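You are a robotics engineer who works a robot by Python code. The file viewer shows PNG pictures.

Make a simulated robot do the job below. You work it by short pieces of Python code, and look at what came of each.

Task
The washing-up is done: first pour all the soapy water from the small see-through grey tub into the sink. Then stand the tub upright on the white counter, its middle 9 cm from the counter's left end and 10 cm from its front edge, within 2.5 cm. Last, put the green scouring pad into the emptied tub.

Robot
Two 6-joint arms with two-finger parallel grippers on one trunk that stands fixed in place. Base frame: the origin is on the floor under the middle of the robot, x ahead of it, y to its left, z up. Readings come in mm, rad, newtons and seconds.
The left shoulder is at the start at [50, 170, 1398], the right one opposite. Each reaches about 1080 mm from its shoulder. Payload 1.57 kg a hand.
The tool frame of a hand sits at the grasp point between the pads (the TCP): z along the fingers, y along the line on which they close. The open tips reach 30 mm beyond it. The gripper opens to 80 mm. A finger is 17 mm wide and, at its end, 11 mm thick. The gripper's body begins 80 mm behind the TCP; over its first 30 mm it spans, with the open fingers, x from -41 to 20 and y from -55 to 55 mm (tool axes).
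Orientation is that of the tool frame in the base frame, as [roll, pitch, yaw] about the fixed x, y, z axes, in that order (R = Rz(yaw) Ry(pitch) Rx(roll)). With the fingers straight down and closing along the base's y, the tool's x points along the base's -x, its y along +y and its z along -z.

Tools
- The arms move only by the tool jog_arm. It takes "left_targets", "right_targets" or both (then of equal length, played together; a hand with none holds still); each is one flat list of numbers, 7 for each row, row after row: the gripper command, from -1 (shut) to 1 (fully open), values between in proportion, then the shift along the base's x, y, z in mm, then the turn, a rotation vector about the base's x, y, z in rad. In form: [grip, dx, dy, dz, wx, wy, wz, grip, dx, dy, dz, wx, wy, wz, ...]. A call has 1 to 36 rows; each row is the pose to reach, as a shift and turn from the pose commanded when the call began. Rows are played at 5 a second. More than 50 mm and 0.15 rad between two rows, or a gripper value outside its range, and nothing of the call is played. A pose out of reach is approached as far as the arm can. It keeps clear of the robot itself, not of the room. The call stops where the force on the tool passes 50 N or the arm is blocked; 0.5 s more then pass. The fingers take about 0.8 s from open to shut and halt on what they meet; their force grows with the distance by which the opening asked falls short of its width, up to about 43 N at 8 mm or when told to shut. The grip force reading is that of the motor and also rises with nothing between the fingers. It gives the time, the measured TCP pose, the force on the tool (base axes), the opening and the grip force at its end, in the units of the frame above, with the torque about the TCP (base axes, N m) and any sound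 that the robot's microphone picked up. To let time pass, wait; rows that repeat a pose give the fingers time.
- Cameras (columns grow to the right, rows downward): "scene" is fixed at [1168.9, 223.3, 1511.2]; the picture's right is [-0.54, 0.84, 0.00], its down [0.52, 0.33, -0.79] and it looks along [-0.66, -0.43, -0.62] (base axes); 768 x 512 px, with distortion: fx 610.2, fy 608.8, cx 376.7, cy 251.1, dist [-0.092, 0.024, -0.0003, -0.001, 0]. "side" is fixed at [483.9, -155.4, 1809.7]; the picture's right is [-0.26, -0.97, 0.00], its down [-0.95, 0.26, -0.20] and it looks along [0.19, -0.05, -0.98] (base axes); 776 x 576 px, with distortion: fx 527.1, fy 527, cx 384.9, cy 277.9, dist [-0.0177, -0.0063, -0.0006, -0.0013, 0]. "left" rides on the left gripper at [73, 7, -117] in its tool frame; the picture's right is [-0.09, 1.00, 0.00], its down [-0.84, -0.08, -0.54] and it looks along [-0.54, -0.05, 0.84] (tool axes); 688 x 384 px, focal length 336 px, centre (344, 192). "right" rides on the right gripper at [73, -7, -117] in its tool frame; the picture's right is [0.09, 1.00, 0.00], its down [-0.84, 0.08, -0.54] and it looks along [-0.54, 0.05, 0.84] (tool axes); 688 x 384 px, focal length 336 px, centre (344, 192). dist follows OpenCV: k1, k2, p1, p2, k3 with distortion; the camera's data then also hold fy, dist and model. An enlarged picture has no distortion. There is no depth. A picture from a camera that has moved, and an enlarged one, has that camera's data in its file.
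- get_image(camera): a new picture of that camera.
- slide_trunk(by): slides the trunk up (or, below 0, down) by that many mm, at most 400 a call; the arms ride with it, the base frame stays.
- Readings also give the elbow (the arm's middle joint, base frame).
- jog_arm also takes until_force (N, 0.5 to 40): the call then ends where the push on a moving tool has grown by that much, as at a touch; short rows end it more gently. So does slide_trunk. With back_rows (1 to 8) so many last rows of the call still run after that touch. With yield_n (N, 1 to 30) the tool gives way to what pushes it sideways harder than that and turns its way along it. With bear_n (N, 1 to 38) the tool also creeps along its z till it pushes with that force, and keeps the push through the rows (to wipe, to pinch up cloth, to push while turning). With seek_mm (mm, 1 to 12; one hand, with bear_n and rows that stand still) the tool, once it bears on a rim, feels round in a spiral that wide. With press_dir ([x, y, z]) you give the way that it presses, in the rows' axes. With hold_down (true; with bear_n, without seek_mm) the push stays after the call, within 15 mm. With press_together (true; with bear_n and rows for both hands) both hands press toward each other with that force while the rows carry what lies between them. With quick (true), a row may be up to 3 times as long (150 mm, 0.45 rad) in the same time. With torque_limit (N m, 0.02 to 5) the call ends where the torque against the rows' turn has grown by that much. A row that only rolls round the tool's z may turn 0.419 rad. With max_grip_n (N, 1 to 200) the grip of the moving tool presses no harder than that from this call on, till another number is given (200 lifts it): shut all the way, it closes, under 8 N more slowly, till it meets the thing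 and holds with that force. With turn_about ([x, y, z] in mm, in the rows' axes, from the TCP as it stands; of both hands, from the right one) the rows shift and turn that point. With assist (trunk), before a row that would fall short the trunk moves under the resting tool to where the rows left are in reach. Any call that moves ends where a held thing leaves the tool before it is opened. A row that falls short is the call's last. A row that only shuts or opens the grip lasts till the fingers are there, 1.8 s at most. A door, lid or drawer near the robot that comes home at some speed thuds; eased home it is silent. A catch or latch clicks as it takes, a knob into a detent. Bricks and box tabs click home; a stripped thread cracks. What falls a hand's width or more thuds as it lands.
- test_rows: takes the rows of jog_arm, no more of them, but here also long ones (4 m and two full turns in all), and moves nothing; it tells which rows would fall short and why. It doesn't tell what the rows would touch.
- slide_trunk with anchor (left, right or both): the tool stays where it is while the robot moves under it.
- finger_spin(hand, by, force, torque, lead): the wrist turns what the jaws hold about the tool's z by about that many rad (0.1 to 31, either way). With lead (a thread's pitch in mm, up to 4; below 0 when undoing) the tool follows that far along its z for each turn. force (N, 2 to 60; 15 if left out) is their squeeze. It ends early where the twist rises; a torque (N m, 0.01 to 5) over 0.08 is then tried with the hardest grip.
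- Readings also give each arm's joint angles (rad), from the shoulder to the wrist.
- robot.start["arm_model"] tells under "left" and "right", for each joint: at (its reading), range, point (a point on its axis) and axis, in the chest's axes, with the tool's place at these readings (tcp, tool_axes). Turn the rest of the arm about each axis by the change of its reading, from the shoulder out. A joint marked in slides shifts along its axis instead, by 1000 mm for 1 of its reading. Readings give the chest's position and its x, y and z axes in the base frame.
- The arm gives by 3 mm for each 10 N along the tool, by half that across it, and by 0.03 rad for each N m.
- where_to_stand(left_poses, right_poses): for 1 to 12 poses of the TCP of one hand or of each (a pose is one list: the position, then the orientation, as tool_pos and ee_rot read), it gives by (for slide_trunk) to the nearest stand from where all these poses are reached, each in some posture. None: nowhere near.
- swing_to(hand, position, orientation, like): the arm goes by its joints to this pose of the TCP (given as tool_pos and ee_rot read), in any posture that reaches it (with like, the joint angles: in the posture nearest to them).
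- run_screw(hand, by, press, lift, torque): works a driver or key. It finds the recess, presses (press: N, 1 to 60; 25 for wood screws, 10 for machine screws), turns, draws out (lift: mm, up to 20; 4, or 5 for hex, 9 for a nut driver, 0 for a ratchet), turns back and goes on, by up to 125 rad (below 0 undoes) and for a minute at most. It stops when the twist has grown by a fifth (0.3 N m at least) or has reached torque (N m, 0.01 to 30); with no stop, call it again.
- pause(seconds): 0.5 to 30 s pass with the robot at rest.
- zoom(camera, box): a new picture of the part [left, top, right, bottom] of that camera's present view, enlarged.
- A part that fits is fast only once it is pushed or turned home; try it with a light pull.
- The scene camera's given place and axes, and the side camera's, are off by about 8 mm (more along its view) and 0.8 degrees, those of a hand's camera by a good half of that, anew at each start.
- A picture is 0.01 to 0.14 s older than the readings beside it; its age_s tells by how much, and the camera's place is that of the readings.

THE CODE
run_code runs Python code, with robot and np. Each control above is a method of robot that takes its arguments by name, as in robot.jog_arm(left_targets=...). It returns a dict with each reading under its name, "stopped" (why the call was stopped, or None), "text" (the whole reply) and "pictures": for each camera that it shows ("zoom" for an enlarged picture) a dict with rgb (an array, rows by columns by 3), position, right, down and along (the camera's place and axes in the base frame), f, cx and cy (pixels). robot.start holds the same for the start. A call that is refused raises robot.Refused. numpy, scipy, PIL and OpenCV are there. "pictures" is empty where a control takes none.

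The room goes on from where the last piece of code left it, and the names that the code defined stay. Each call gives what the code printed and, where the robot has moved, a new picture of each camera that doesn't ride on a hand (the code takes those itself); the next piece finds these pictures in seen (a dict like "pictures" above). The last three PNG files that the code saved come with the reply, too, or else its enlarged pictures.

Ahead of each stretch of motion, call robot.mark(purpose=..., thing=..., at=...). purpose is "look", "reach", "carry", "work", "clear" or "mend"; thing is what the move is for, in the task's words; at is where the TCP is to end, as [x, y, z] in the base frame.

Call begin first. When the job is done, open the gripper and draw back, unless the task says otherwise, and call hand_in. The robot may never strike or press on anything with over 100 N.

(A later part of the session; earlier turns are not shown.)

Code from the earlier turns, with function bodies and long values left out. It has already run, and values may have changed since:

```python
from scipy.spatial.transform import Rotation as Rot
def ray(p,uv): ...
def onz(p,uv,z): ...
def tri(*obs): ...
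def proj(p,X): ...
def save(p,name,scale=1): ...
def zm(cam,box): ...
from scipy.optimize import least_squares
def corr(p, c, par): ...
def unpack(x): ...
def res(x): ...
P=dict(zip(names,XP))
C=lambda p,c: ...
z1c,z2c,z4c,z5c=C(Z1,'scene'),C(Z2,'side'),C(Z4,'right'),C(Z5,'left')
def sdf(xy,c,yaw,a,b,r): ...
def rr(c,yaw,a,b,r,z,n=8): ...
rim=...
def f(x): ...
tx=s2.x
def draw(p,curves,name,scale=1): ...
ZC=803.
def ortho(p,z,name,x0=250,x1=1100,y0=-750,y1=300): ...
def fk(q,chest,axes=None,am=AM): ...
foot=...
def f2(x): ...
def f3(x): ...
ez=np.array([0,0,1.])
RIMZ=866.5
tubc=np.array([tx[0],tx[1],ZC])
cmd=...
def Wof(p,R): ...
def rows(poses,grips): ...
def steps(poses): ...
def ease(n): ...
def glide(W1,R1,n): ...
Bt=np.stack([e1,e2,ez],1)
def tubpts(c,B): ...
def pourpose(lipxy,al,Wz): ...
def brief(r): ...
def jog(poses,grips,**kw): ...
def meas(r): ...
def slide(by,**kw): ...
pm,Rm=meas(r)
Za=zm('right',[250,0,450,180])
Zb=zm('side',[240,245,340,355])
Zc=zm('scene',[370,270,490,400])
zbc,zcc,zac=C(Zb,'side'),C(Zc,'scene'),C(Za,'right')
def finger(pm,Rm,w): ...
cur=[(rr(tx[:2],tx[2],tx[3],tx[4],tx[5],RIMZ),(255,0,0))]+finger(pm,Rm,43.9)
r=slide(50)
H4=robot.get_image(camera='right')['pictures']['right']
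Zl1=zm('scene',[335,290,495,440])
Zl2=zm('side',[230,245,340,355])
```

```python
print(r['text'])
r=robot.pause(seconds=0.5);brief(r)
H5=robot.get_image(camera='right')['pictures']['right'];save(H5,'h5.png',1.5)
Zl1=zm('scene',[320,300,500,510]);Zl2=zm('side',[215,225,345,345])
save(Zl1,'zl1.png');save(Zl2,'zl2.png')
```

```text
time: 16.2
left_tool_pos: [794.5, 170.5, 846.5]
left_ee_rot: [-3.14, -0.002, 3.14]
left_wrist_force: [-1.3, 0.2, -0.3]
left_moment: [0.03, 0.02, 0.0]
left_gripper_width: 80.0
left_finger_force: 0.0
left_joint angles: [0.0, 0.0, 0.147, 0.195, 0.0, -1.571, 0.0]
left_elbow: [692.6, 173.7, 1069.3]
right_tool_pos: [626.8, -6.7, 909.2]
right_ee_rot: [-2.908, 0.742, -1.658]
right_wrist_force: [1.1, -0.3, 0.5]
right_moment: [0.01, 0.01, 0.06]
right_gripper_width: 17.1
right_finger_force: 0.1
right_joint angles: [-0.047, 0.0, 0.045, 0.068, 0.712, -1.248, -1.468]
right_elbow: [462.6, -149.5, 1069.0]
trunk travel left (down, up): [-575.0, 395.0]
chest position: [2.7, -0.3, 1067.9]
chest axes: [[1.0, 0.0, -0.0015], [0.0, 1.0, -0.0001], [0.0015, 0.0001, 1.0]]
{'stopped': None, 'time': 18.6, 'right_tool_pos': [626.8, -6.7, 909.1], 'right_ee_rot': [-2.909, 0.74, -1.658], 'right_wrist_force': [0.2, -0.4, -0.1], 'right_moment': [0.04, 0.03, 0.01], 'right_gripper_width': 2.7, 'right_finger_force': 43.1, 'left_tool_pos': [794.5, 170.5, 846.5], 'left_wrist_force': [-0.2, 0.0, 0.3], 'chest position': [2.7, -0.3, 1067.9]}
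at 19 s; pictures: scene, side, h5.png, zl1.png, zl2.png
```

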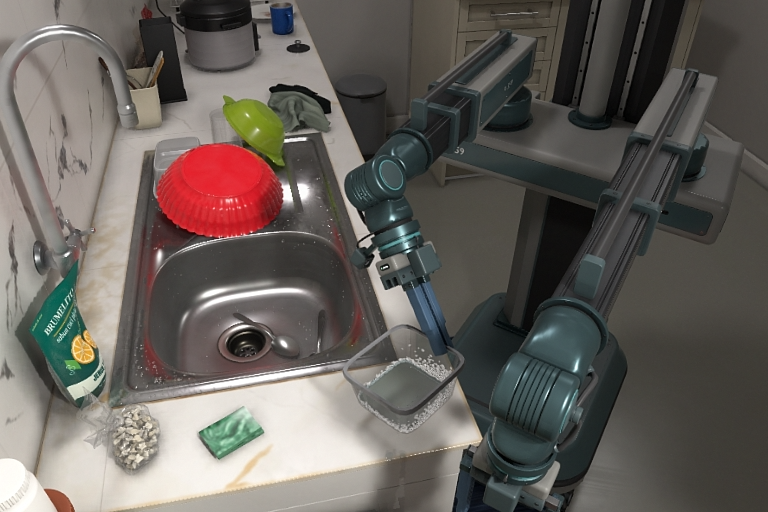

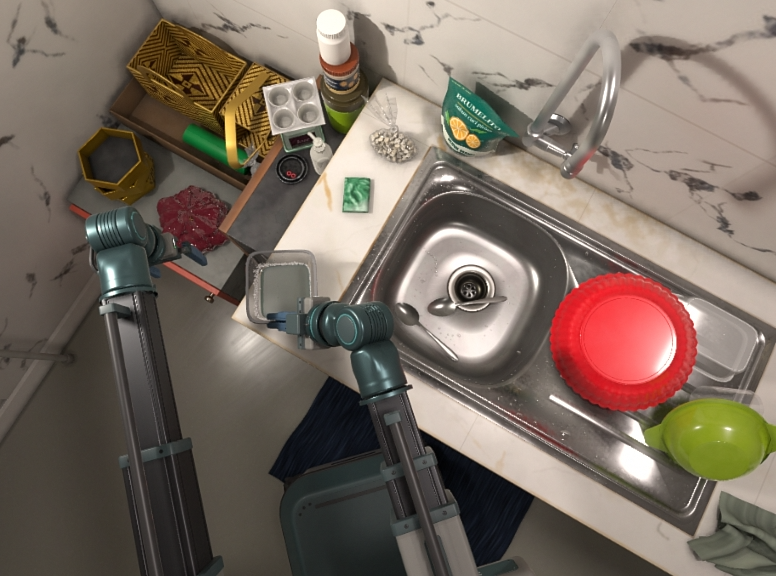

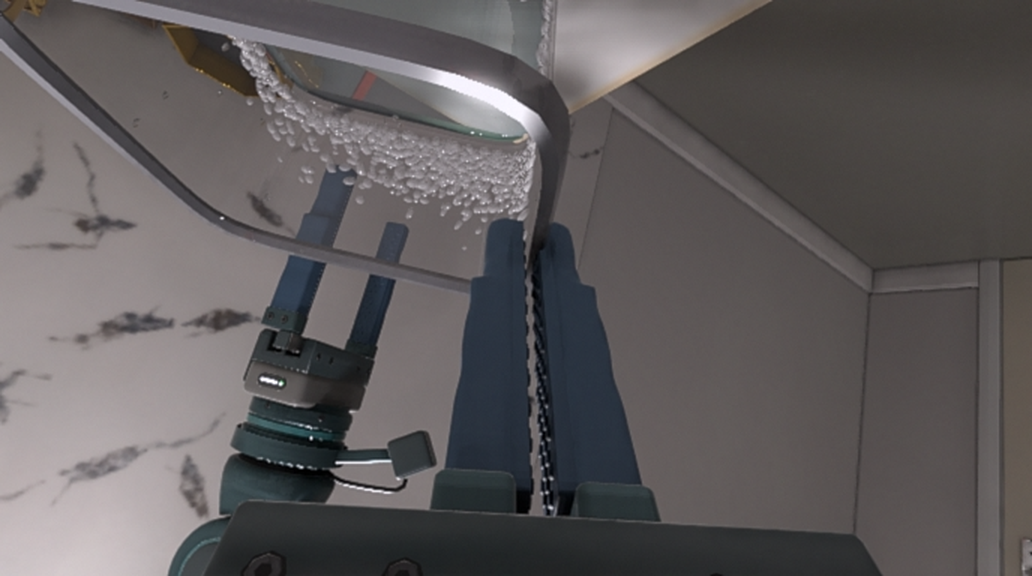

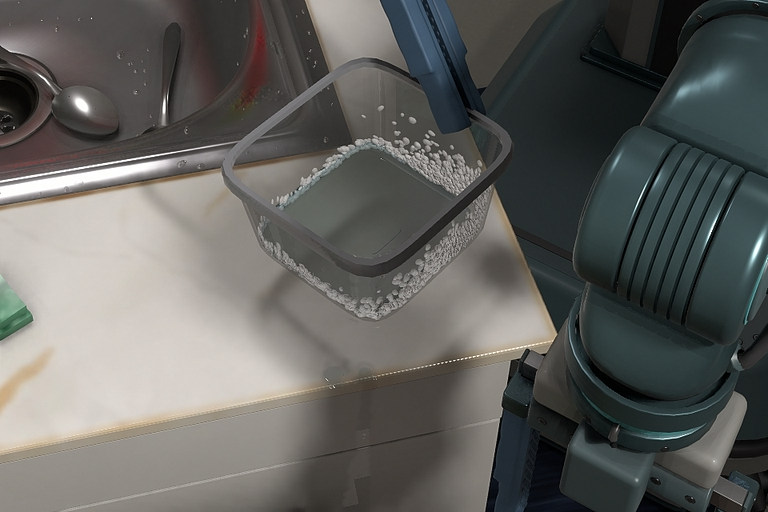

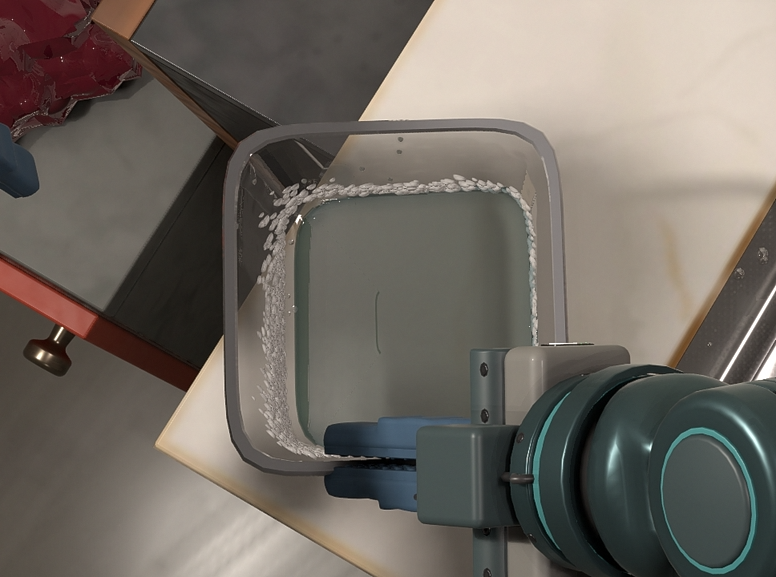

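```python
from scipy.spatial import cKDTree
def dense(cv_,k=12):
    nx=np.roll(cv_,-1,0);t=np.linspace(0,1,k,endpoint=False)[:,None,None]
    return (cv_*(1-t)+nx*t).transpose(1,0,2).reshape(-1,3)
RIMC=rr(np.zeros(2),0,61.6,57.6,20.5,63.2);FOOT=rr(np.zeros(2),0,52,48,17,2)
def segd(uv,Q):
    A=Q;B=np.roll(Q,-1,0);d=B-A;t=np.clip(((uv-A)*d).sum(1)/(d*d).sum(1),0,1)
    e=uv-(A+t[:,None]*d);i=np.argmin((e*e).sum(1))
    return np.sign(d[i,0]*e[i,1]-d[i,1]*e[i,0])*np.linalg.norm(e[i])
def fittub(data,c,B):
    def f(x):
        Bm=Rot.from_rotvec(x[3:]).as_matrix()@B;cc=c+x[:3];r_=[]
        for p,curve,l,s_ in data:
            Q=proj(p,curve@Bm.T+cc)
            r_+=[segd(np.array(uv,float),Q)/s_ for uv in l]
        return np.array(r_)
    s_=least_squares(f,np.zeros(6),x_scale=[1,1,1,.01,.01,.01],loss='soft_l1')
    Bm=Rot.from_rotvec(s_.x[3:]).as_matrix()@B
    print('centre',c+s_.x[:3],'rpy deg',np.degrees(Rot.from_matrix(Bm).as_euler('xyz')),'res',np.round(s_.fun,1))
    return c+s_.x[:3],Bm
def showtub(p,c,B,name,scale=1): draw(p,[(RIMC@B.T+c,(255,0,0)),(FOOT@B.T+c,(0,0,255))],name,scale)
a1,a2,a3=C(Zl1,'scene'),C(Zl2,'side'),C(H5,'right')
data=[(a2,RIMC,[(330,133),(400,130),(480,131),(553,250),(555,320),(238,250),(239,330),(241,420),(300,460),(253,152),(535,147)],2),
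(a1,RIMC,[(260,202),(300,234),(335,256),(400,243),(450,204),(485,173),(233,172),(502,150),(362,262)],2),
(a1,FOOT,[(262,248),(300,278),(350,315),(368,320),(400,300),(450,258),(480,225)],3)]
cT,BT=fittub(data,tubc+[0,0,30],Bt)
showtub(a1,cT,BT,'a.png');showtub(a2,cT,BT,'b.png');showtub(a3,cT,BT,'c.png',1.5)
pm,Rm=meas(r);print('foot z',(FOOT@BT.T+cT)[:,2].min()-2,(FOOT@BT.T+cT)[:,2].max()-2,'tcp in tub',BT.T@(pm-cT),'tip',BT.T@(pm+Rm@[0,0,27]-cT))
```

```text
centre [689.656 -14.913 835.456] rpy deg [  5.637   1.658 -12.782] res [-0.8  0.3 -0.7 -1.4 -0.8  0.5 -0.8 -1.6 -0.5  0.2 -2.   0.6  1.7  0.2
 -1.5  0.3  0.2 -1.4 -0.3 -1.1  0.6  0.1 -0.2 -0.3 -1.3 -0.4 -0.5]
foot z 829.6527138567466 841.2388709997664 tcp in tub [-65.219   1.183  72.019] tip [-60.893  17.596  51.021]
at 19 s; pictures: a.png, b.png, c.png
```

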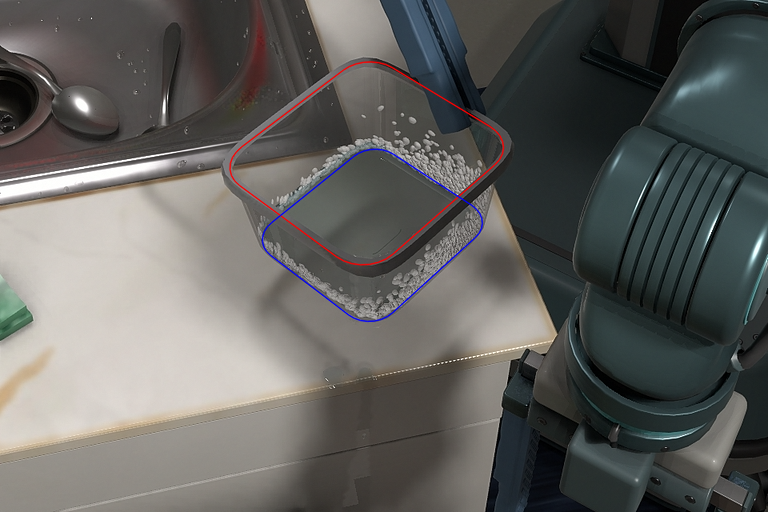

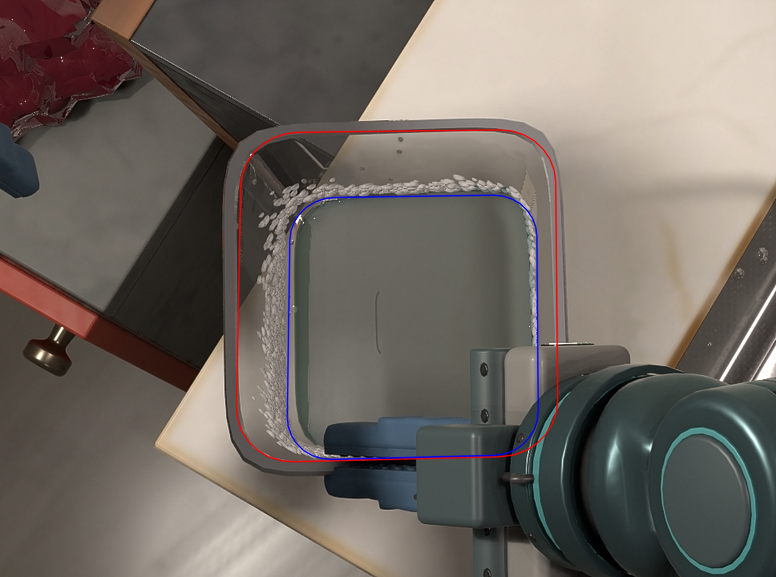

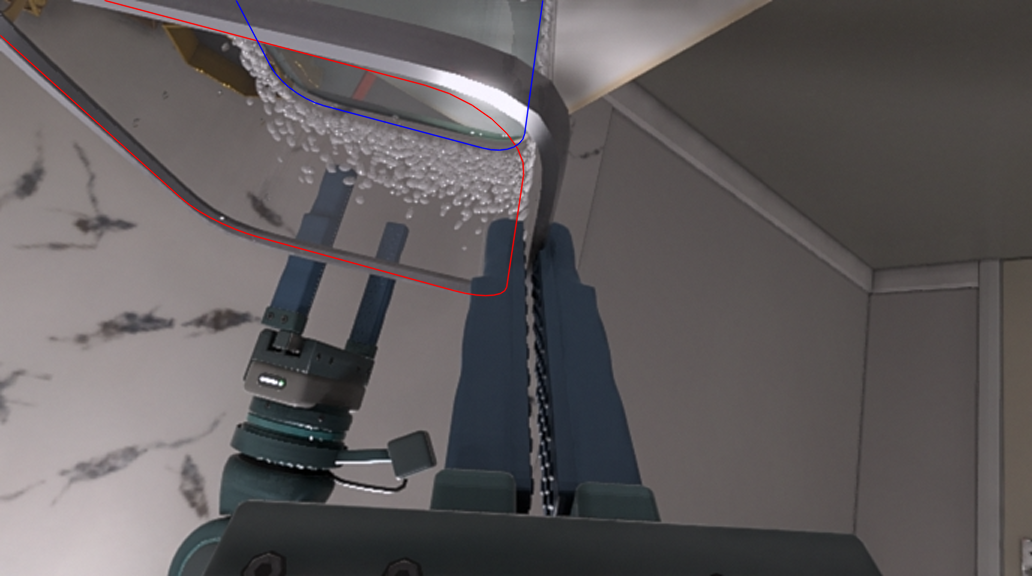

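```python
yaw2=np.arctan2(BT[1,0],BT[0,0]);B2=Rot.from_euler('z',yaw2).as_matrix()
Q=B2@BT.T
R1=Q@cmd['R'];rel=Q@(cT-pm)
p1=cmd['p']+(np.array([690,-19,0])-(pm+rel))
lev=glide(Wof(p1,R1),R1,5);print(steps(lev),lev[-1][0])
zfoot=(pm+lev[-1][0]-cmd['p']+rel)[2];print('foot z after levelling',zfoot)
robot.mark(purpose='mend',thing='small see-through grey tub',at=[float(lev[-1][0][0]),float(lev[-1][0][1]),875.])
r=jog(lev,-1)
if r['stopped'] is None and r['right_gripper_width']<5:
    r=slide(ZC-zfoot-1.5,until_force=3)
H6=robot.get_image(camera='right')['pictures']['right'];save(H6,'h6.png',1.5)
Zl1=zm('scene',[330,310,490,460]);Zl2=zm('side',[240,245,340,355])
save(Zl1,'zl1.png');save(Zl2,'zl2.png')
```

```text
(array([2., 3., 4., 3., 2.]), array([0.014, 0.024, 0.028, 0.024, 0.014])) [629.018  -3.901 897.058]
foot z after levelling 824.1387053492315
{'stopped': None, 'time': 20.4, 'right_tool_pos': [626.4, -1.4, 896.3], 'right_ee_rot': [-2.883, 0.643, -1.641], 'right_wrist_force': [0.3, -1.2, -0.4], 'right_moment': [0.0, 0.07, 0.0], 'right_gripper_width': 2.7, 'right_finger_force': 43.3, 'left_tool_pos': [794.5, 170.5, 846.5], 'left_wrist_force': [-0.3, 1.0, 0.9], 'chest position': [2.7, -0.3, 1067.9]}
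>> right joints allow a turn about the tool's z of: [4.363, -1.571]
{'stopped': 'the force on the tool changed by as much as was asked; the commanded pose is now the measured one', 'time': 22.5, 'right_tool_pos': [625.1, -1.7, 878.2], 'right_ee_rot': [-2.882, 0.639, -1.641], 'right_wrist_force': [-0.2, 0.2, -1.6], 'right_moment': [0.05, 0.1, -0.01], 'right_gripper_width': 2.7, 'right_finger_force': 42.8, 'left_tool_pos': [794.8, 169.5, 828.0], 'left_wrist_force': [-0.2, -1.0, -1.0], 'chest position': [1.2, 0.4, 1048.9]}
>> stopped: the force on the tool changed by as much as was asked; the commanded pose is now the measured one
at 22 s; pictures: scene, side, h6.png, zl1.png, zl2.png
```

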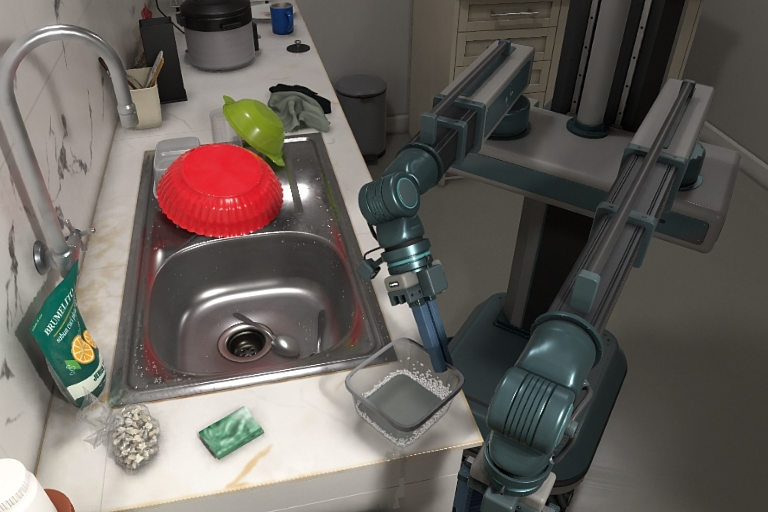

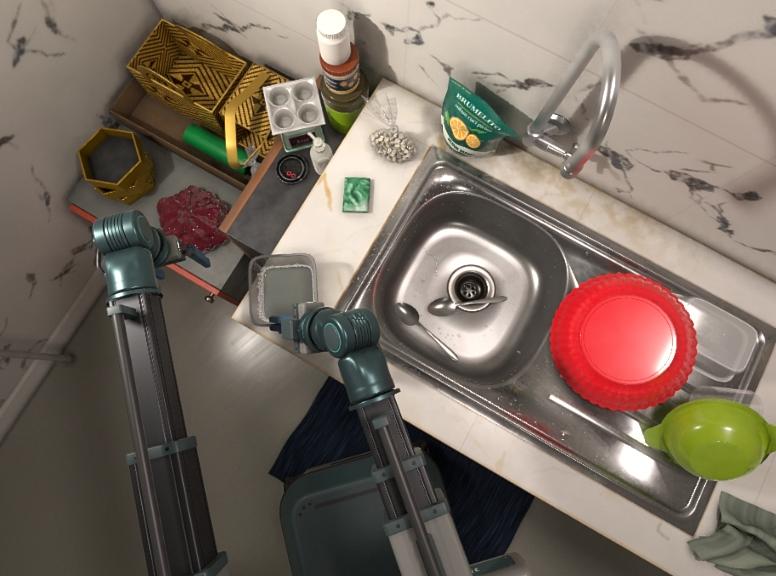

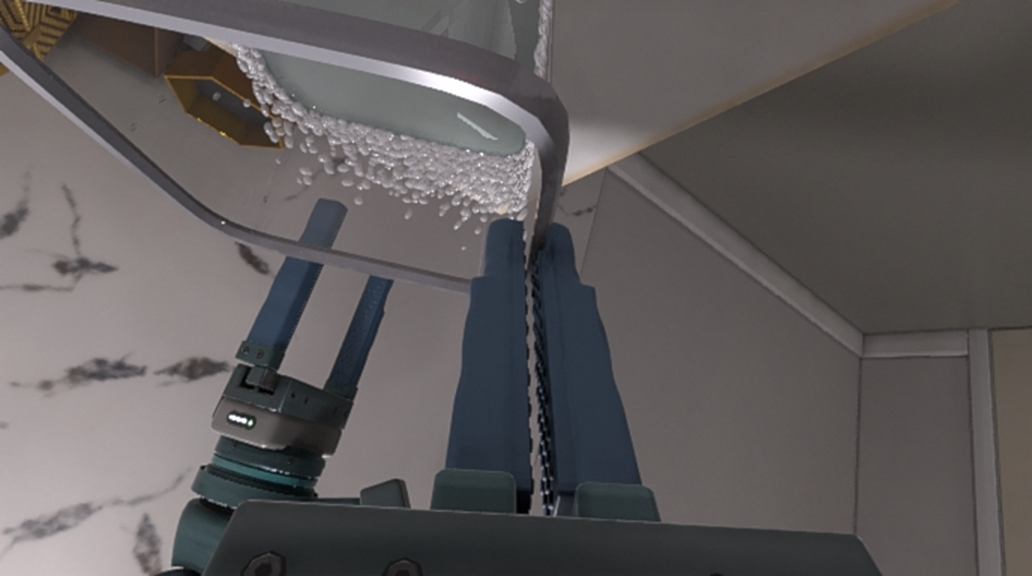

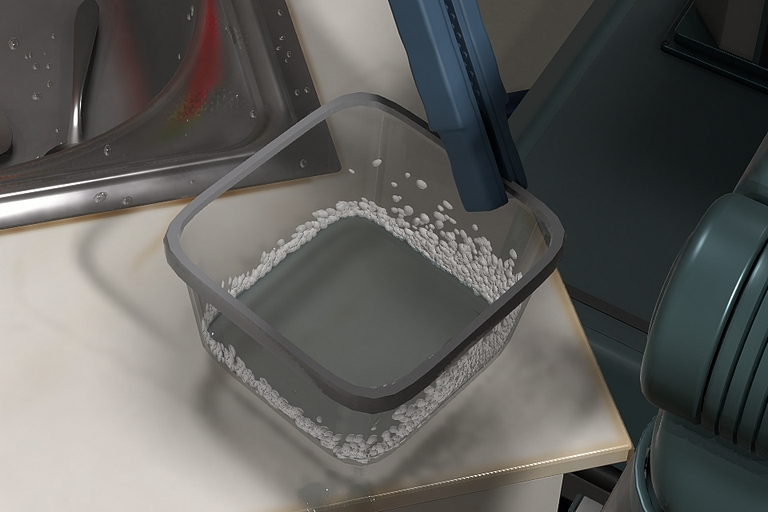

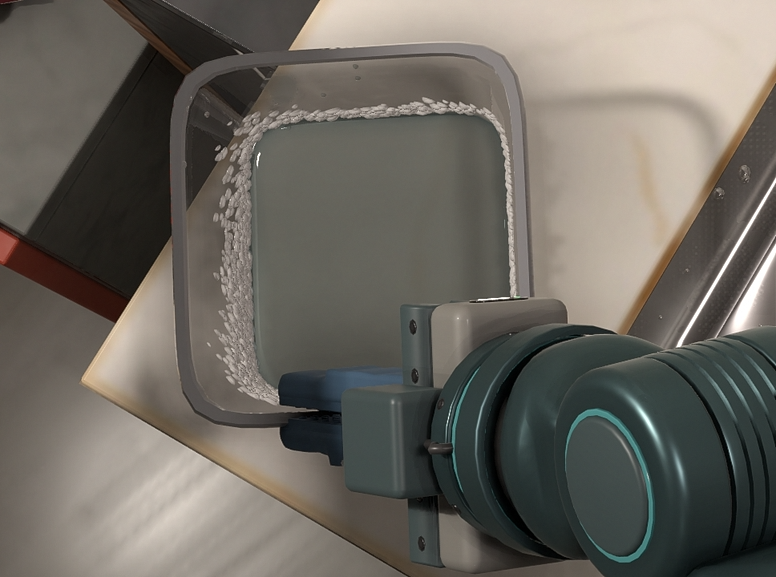

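```python
a1,a2,a3=C(Zl1,'scene'),C(Zl2,'side'),C(H6,'right')
pm2,Rm2=meas(r)
Qm=Rm2@Rm.T;cP=pm2+Qm@(cT-pm);BP=Qm@BT
print('predicted',cP,np.degrees(Rot.from_matrix(BP).as_euler('xyz')))
data=[(a2,RIMC,[(300,63),(380,56),(450,54),(514,170),(517,260),(186,200),(189,290),(192,370),(260,414),(203,87),(496,74)],2),
(a1,RIMC,[(220,300),(270,341),(320,379),(420,364),(470,322),(520,279),(180,240),(551,238),(364,389)],2),
(a1,FOOT,[(205,346),(250,386),(300,428),(352,464),(390,446),(450,395),(505,340)],3)]
cT2,BT2=fittub(data,cP,BP)
showtub(a1,cT2,BT2,'a.png');showtub(a2,cT2,BT2,'b.png')
# same fit on the start pictures, as the reference for standing
d0=[(z2c,RIMC,rim[0][1],2),(z1c,RIMC,rim[1][1],2),(z1c,FOOT,foot[0][1],3)]
c00,B00=fittub(d0,tubc,Bt)
print('foot z',(FOOT@BT2.T+cT2)[:,2].min()-2,(FOOT@BT2.T+cT2)[:,2].max()-2,'tcp in tub',BT2.T@(pm2-cT2))
```

```text
predicted [688.886 -17.364 806.592] [  0.084  -0.362 -12.856]
centre [689.595 -18.582 806.328] rpy deg [ -0.509   0.132 -11.768] res [-0.5  0.7 -0.3 -1.9 -1.8  0.8 -0.4 -0.9 -0.1 -0.5 -2.9  1.5  1.6  0.5
 -2.1 -0.7  0.3 -2.2 -0.3 -4.   1.  -0.3 -0.3  0.4 -1.1  0.2 -0.1]
centre [689.22  -17.353 803.531] rpy deg [  1.993   2.609 -14.546] res [-0.4 -0.4 -0.8 -1.8 -1.6 -2.4  0.1 -0.5 -1.2 -1.8 -0.6 -0.3  0.3 -1.3
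  0.2 -0.6  2.7  1.4 -1.4 -0.1  0.4  0.1 -2.1 -1.1 -4.   2.6  0.1 -0.1
 -0.6 -0.5 -2.2 -0.3  0.5  0. ]
foot z 805.8159934483922 806.8397761807482 tcp in tub [-66.748   2.736  71.746]
at 22 s; pictures: a.png, b.png
```

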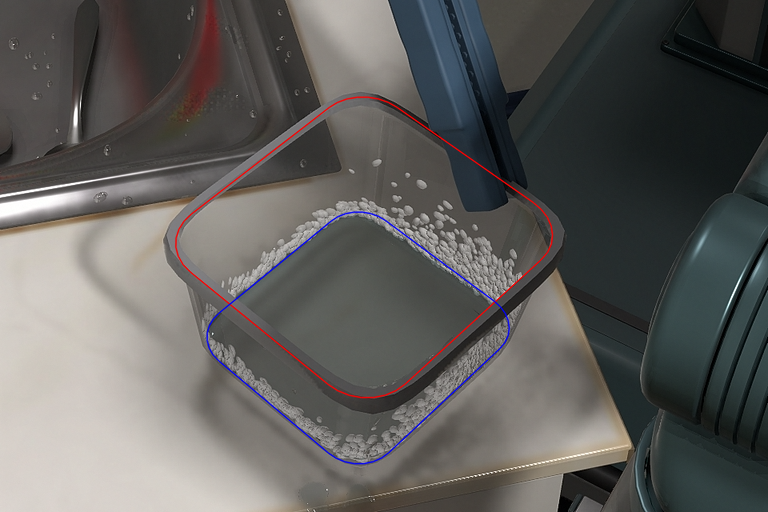

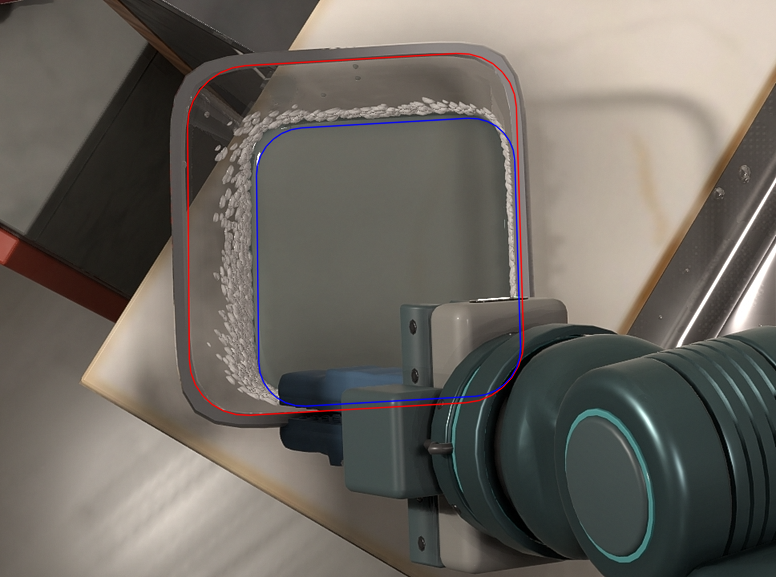

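```python
def graspR(yaw,beta,tap):
    e1=np.array([np.cos(yaw),np.sin(yaw),0]);e2=np.cross(ez,e1)
    n=np.cos(tap)*e1+np.sin(tap)*ez;dw=np.sin(tap)*e1-np.cos(tap)*ez
    zt=np.sin(beta)*e2+np.cos(beta)*dw
    return np.stack([np.cross(-n,zt),-n,zt],1)
yaw3=np.radians(-12.0)
Rg2=graspR(yaw3,np.radians(37),np.radians(9.5))
print(np.degrees(Rot.from_matrix(Rg2@cmd['R'].T).as_rotvec()))
e1b=np.array([np.cos(yaw3),np.sin(yaw3),0]);e2b=np.cross(ez,e1b)
hold=(cmd['p'].copy(),cmd['R'].copy())
pn=cmd['p']+e1b*4-e2b*3
seq=[hold]*3+glide(Wof(pn,Rg2),Rg2,3)
r=jog(seq,[-.7,-.4,-.2,-.2,-.2,-.2])
H7=robot.get_image(camera='right')['pictures']['right'];save(H7,'h7.png',1.5)
Zl1=zm('scene',[330,310,490,460]);Zl2=zm('side',[240,245,340,355])
save(Zl1,'zl1.png');save(Zl2,'zl2.png')
```

```text
[0.21  2.232 0.835]
{'stopped': None, 'time': 24.6, 'right_tool_pos': [629.5, -4.4, 875.9], 'right_ee_rot': [-2.931, 0.643, -1.654], 'right_wrist_force': [-0.1, -0.1, 0.6], 'right_moment': [0.0, -0.03, -0.01], 'right_gripper_width': 31.9, 'right_finger_force': 0.0, 'left_tool_pos': [794.7, 169.4, 828.1], 'left_wrist_force': [-1.3, -0.2, 0.7], 'chest position': [1.2, 0.3, 1049.0]}
>> right joints allow a turn about the tool's z of: [4.363, -1.571]
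at 25 s; pictures: scene, side, h7.png, zl1.png, zl2.png
```

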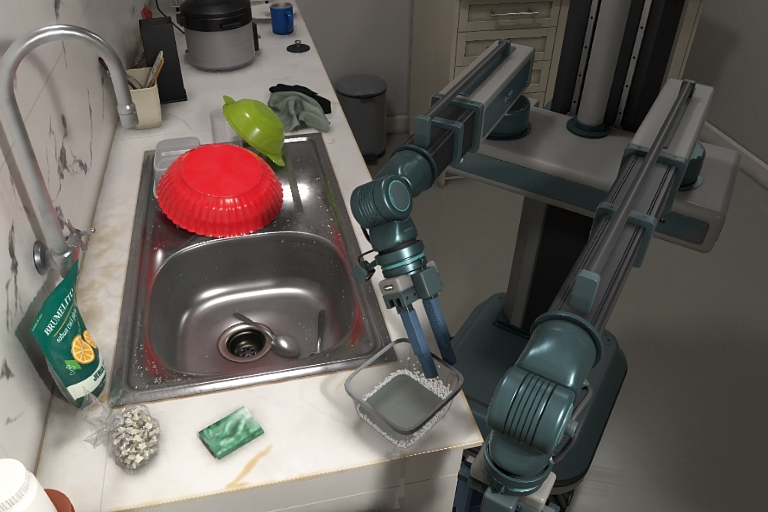

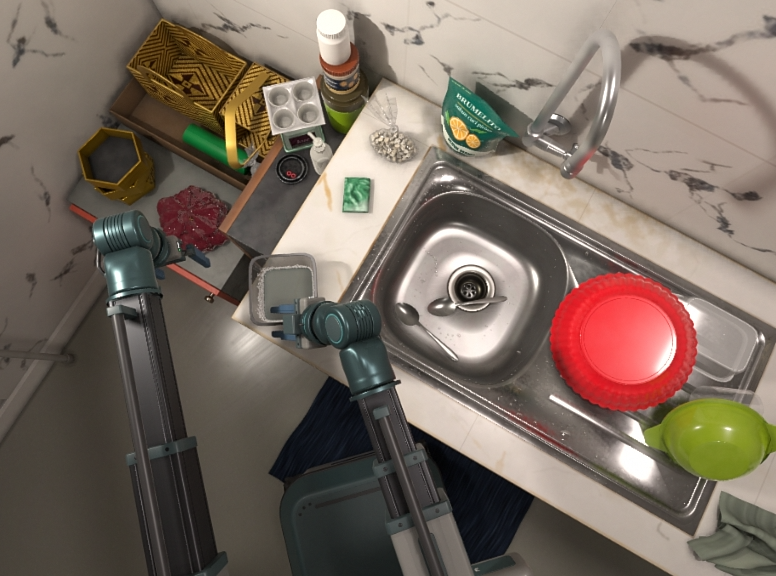

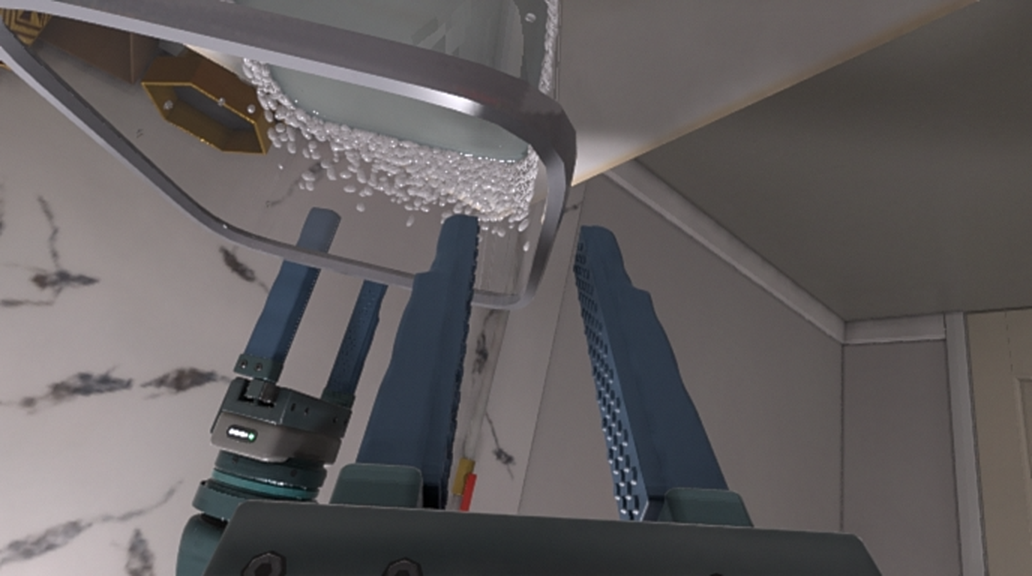

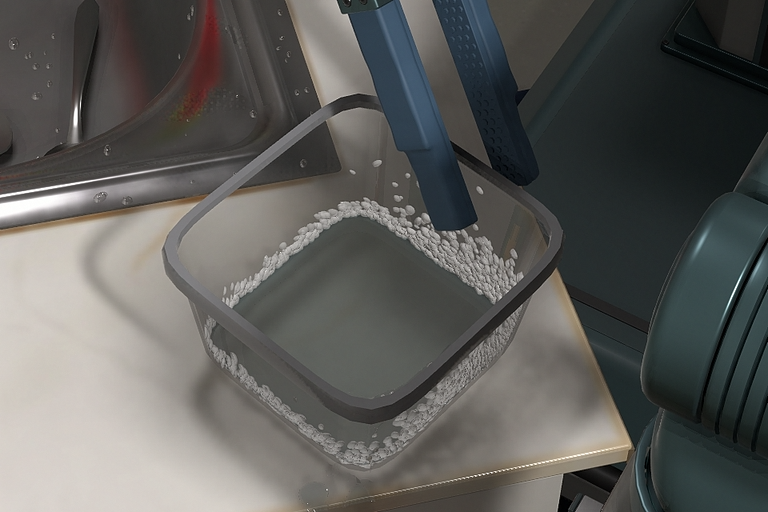

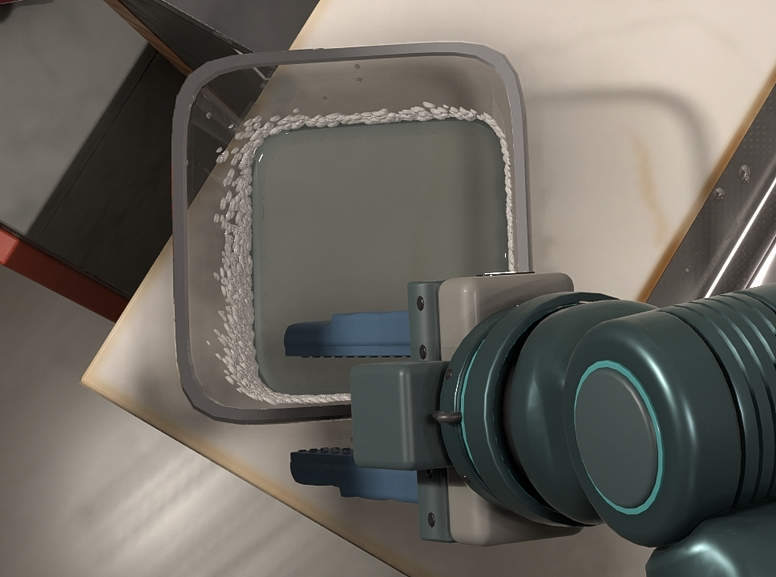

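```python
robot.mark(purpose='mend',thing='small see-through grey tub',at=[float(cmd['p'][0]),float(cmd['p'][1]),858.])
r=slide(-18)
hold=(cmd['p'].copy(),cmd['R'].copy())
r=jog([hold]*4,[-.6,-1,-1,-1])
H8=robot.get_image(camera='right')['pictures']['right'];save(H8,'h8.png',1.5)
Zg1=zm('scene',[330,310,490,460]);Zg2=zm('side',[240,245,340,355])
save(Zg1,'zl1.png');save(Zg2,'zl2.png')
```

```text
{'stopped': None, 'time': 25.5, 'right_tool_pos': [628.9, -5.0, 857.8], 'right_ee_rot': [-2.93, 0.642, -1.651], 'right_wrist_force': [0.1, -0.5, -0.2], 'right_moment': [0.0, 0.02, 0.03], 'right_gripper_width': 31.9, 'right_finger_force': 0.1, 'left_tool_pos': [793.3, 169.5, 810.1], 'left_wrist_force': [0.7, 0.0, 0.7], 'chest position': [1.6, -0.3, 1030.8]}
{'stopped': None, 'time': 27.1, 'right_tool_pos': [630.0, -5.1, 857.7], 'right_ee_rot': [-2.933, 0.643, -1.652], 'right_wrist_force': [0.6, 0.4, 1.8], 'right_moment': [-0.02, 0.01, 0.02], 'right_gripper_width': 2.8, 'right_finger_force': 42.5, 'left_tool_pos': [793.3, 169.5, 810.3], 'left_wrist_force': [0.0, -0.5, -0.4], 'chest position': [1.5, -0.2, 1030.9]}
>> right joints allow a turn about the tool's z of: [4.363, -1.571]
at 27 s; pictures: scene, side, h8.png, zl1.png, zl2.png
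```

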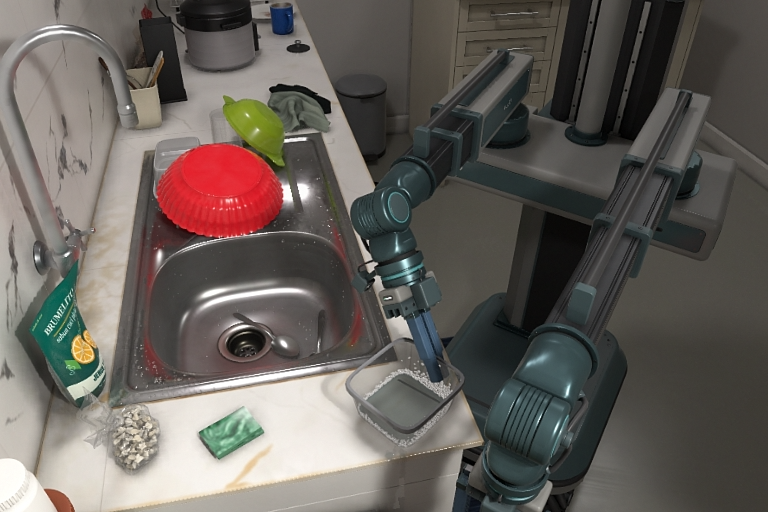

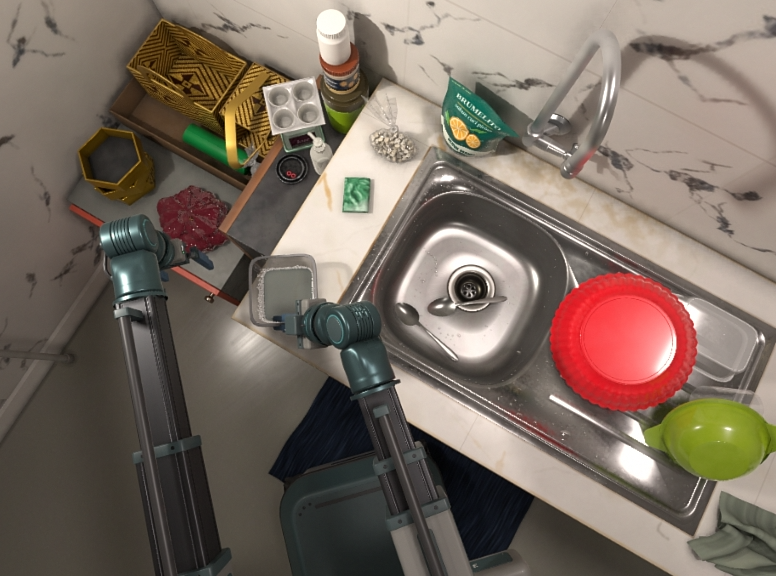

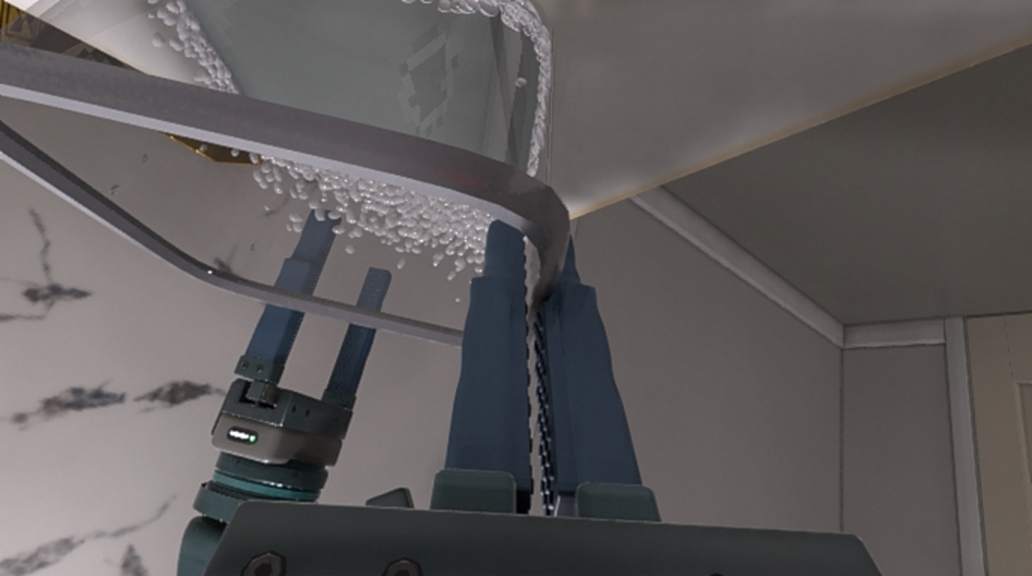

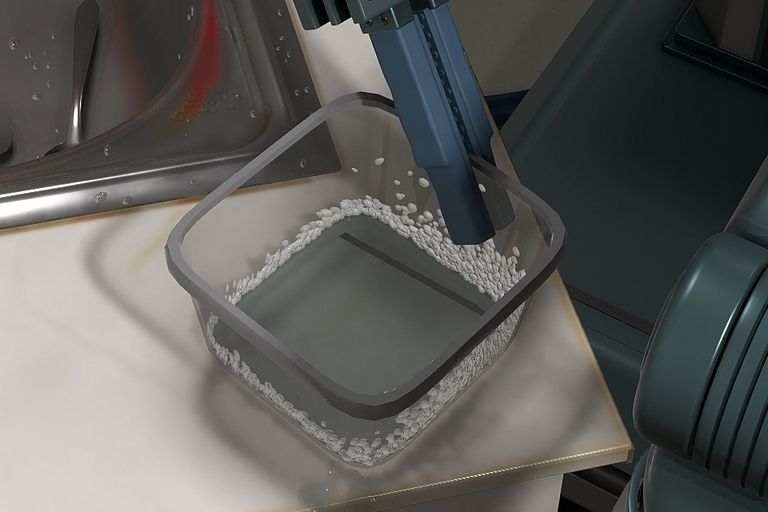

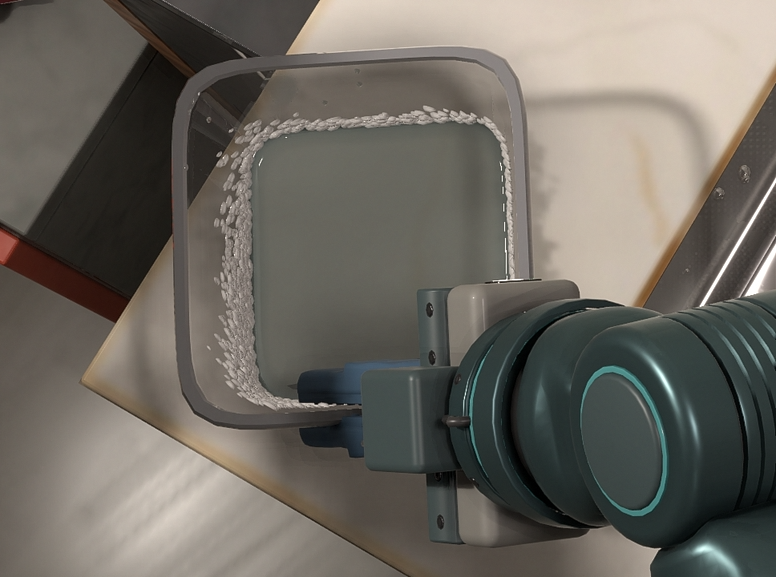

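```python
grasp_meas=meas(r);grasp_cmd=(cmd['p'].copy(),cmd['R'].copy())
a2=C(Zg2,'side')
pts=np.array([onz(a2,uv,RIMZ)[:2] for uv in [(280,68),(350,64),(440,60),(188,150),(188,240),(191,350),(514,150),(516,240),(250,412),(290,412)]])
s5=least_squares(lambda x:sdf(pts,x[:2],x[2],tx[3],tx[4],tx[5]),[690,-17,-.21]);print(s5.x,np.round(s5.fun,1))
tub_g=np.array([s5.x[0],s5.x[1],ZC]);yaw_g=s5.x[2]
robot.mark(purpose='carry',thing='small see-through grey tub',at=[590,-280,896])
r=slide(40,until_force=15)
H9=robot.get_image(camera='right')['pictures']['right'];save(H9,'h9.png',1.5)
save(zm('scene',[335,290,495,440]),'zl1.png')
```

```text
[689.602 -16.961  -0.216] [-0.7 -0.4 -0.5  0.5  0.4 -0.8 -0.   0.  -1.1 -0.5]
{'stopped': None, 'time': 30.4, 'right_tool_pos': [631.0, -5.4, 897.6], 'right_ee_rot': [-2.935, 0.643, -1.654], 'right_wrist_force': [0.0, -0.8, -0.5], 'right_moment': [0.0, 0.04, 0.01], 'right_gripper_width': 2.8, 'right_finger_force': 43.6, 'left_tool_pos': [794.2, 169.4, 849.6], 'left_wrist_force': [-0.2, 0.3, -0.4], 'chest position': [3.0, -0.4, 1070.8]}
at 30 s; pictures: scene, side, h9.png, zl1.png
```

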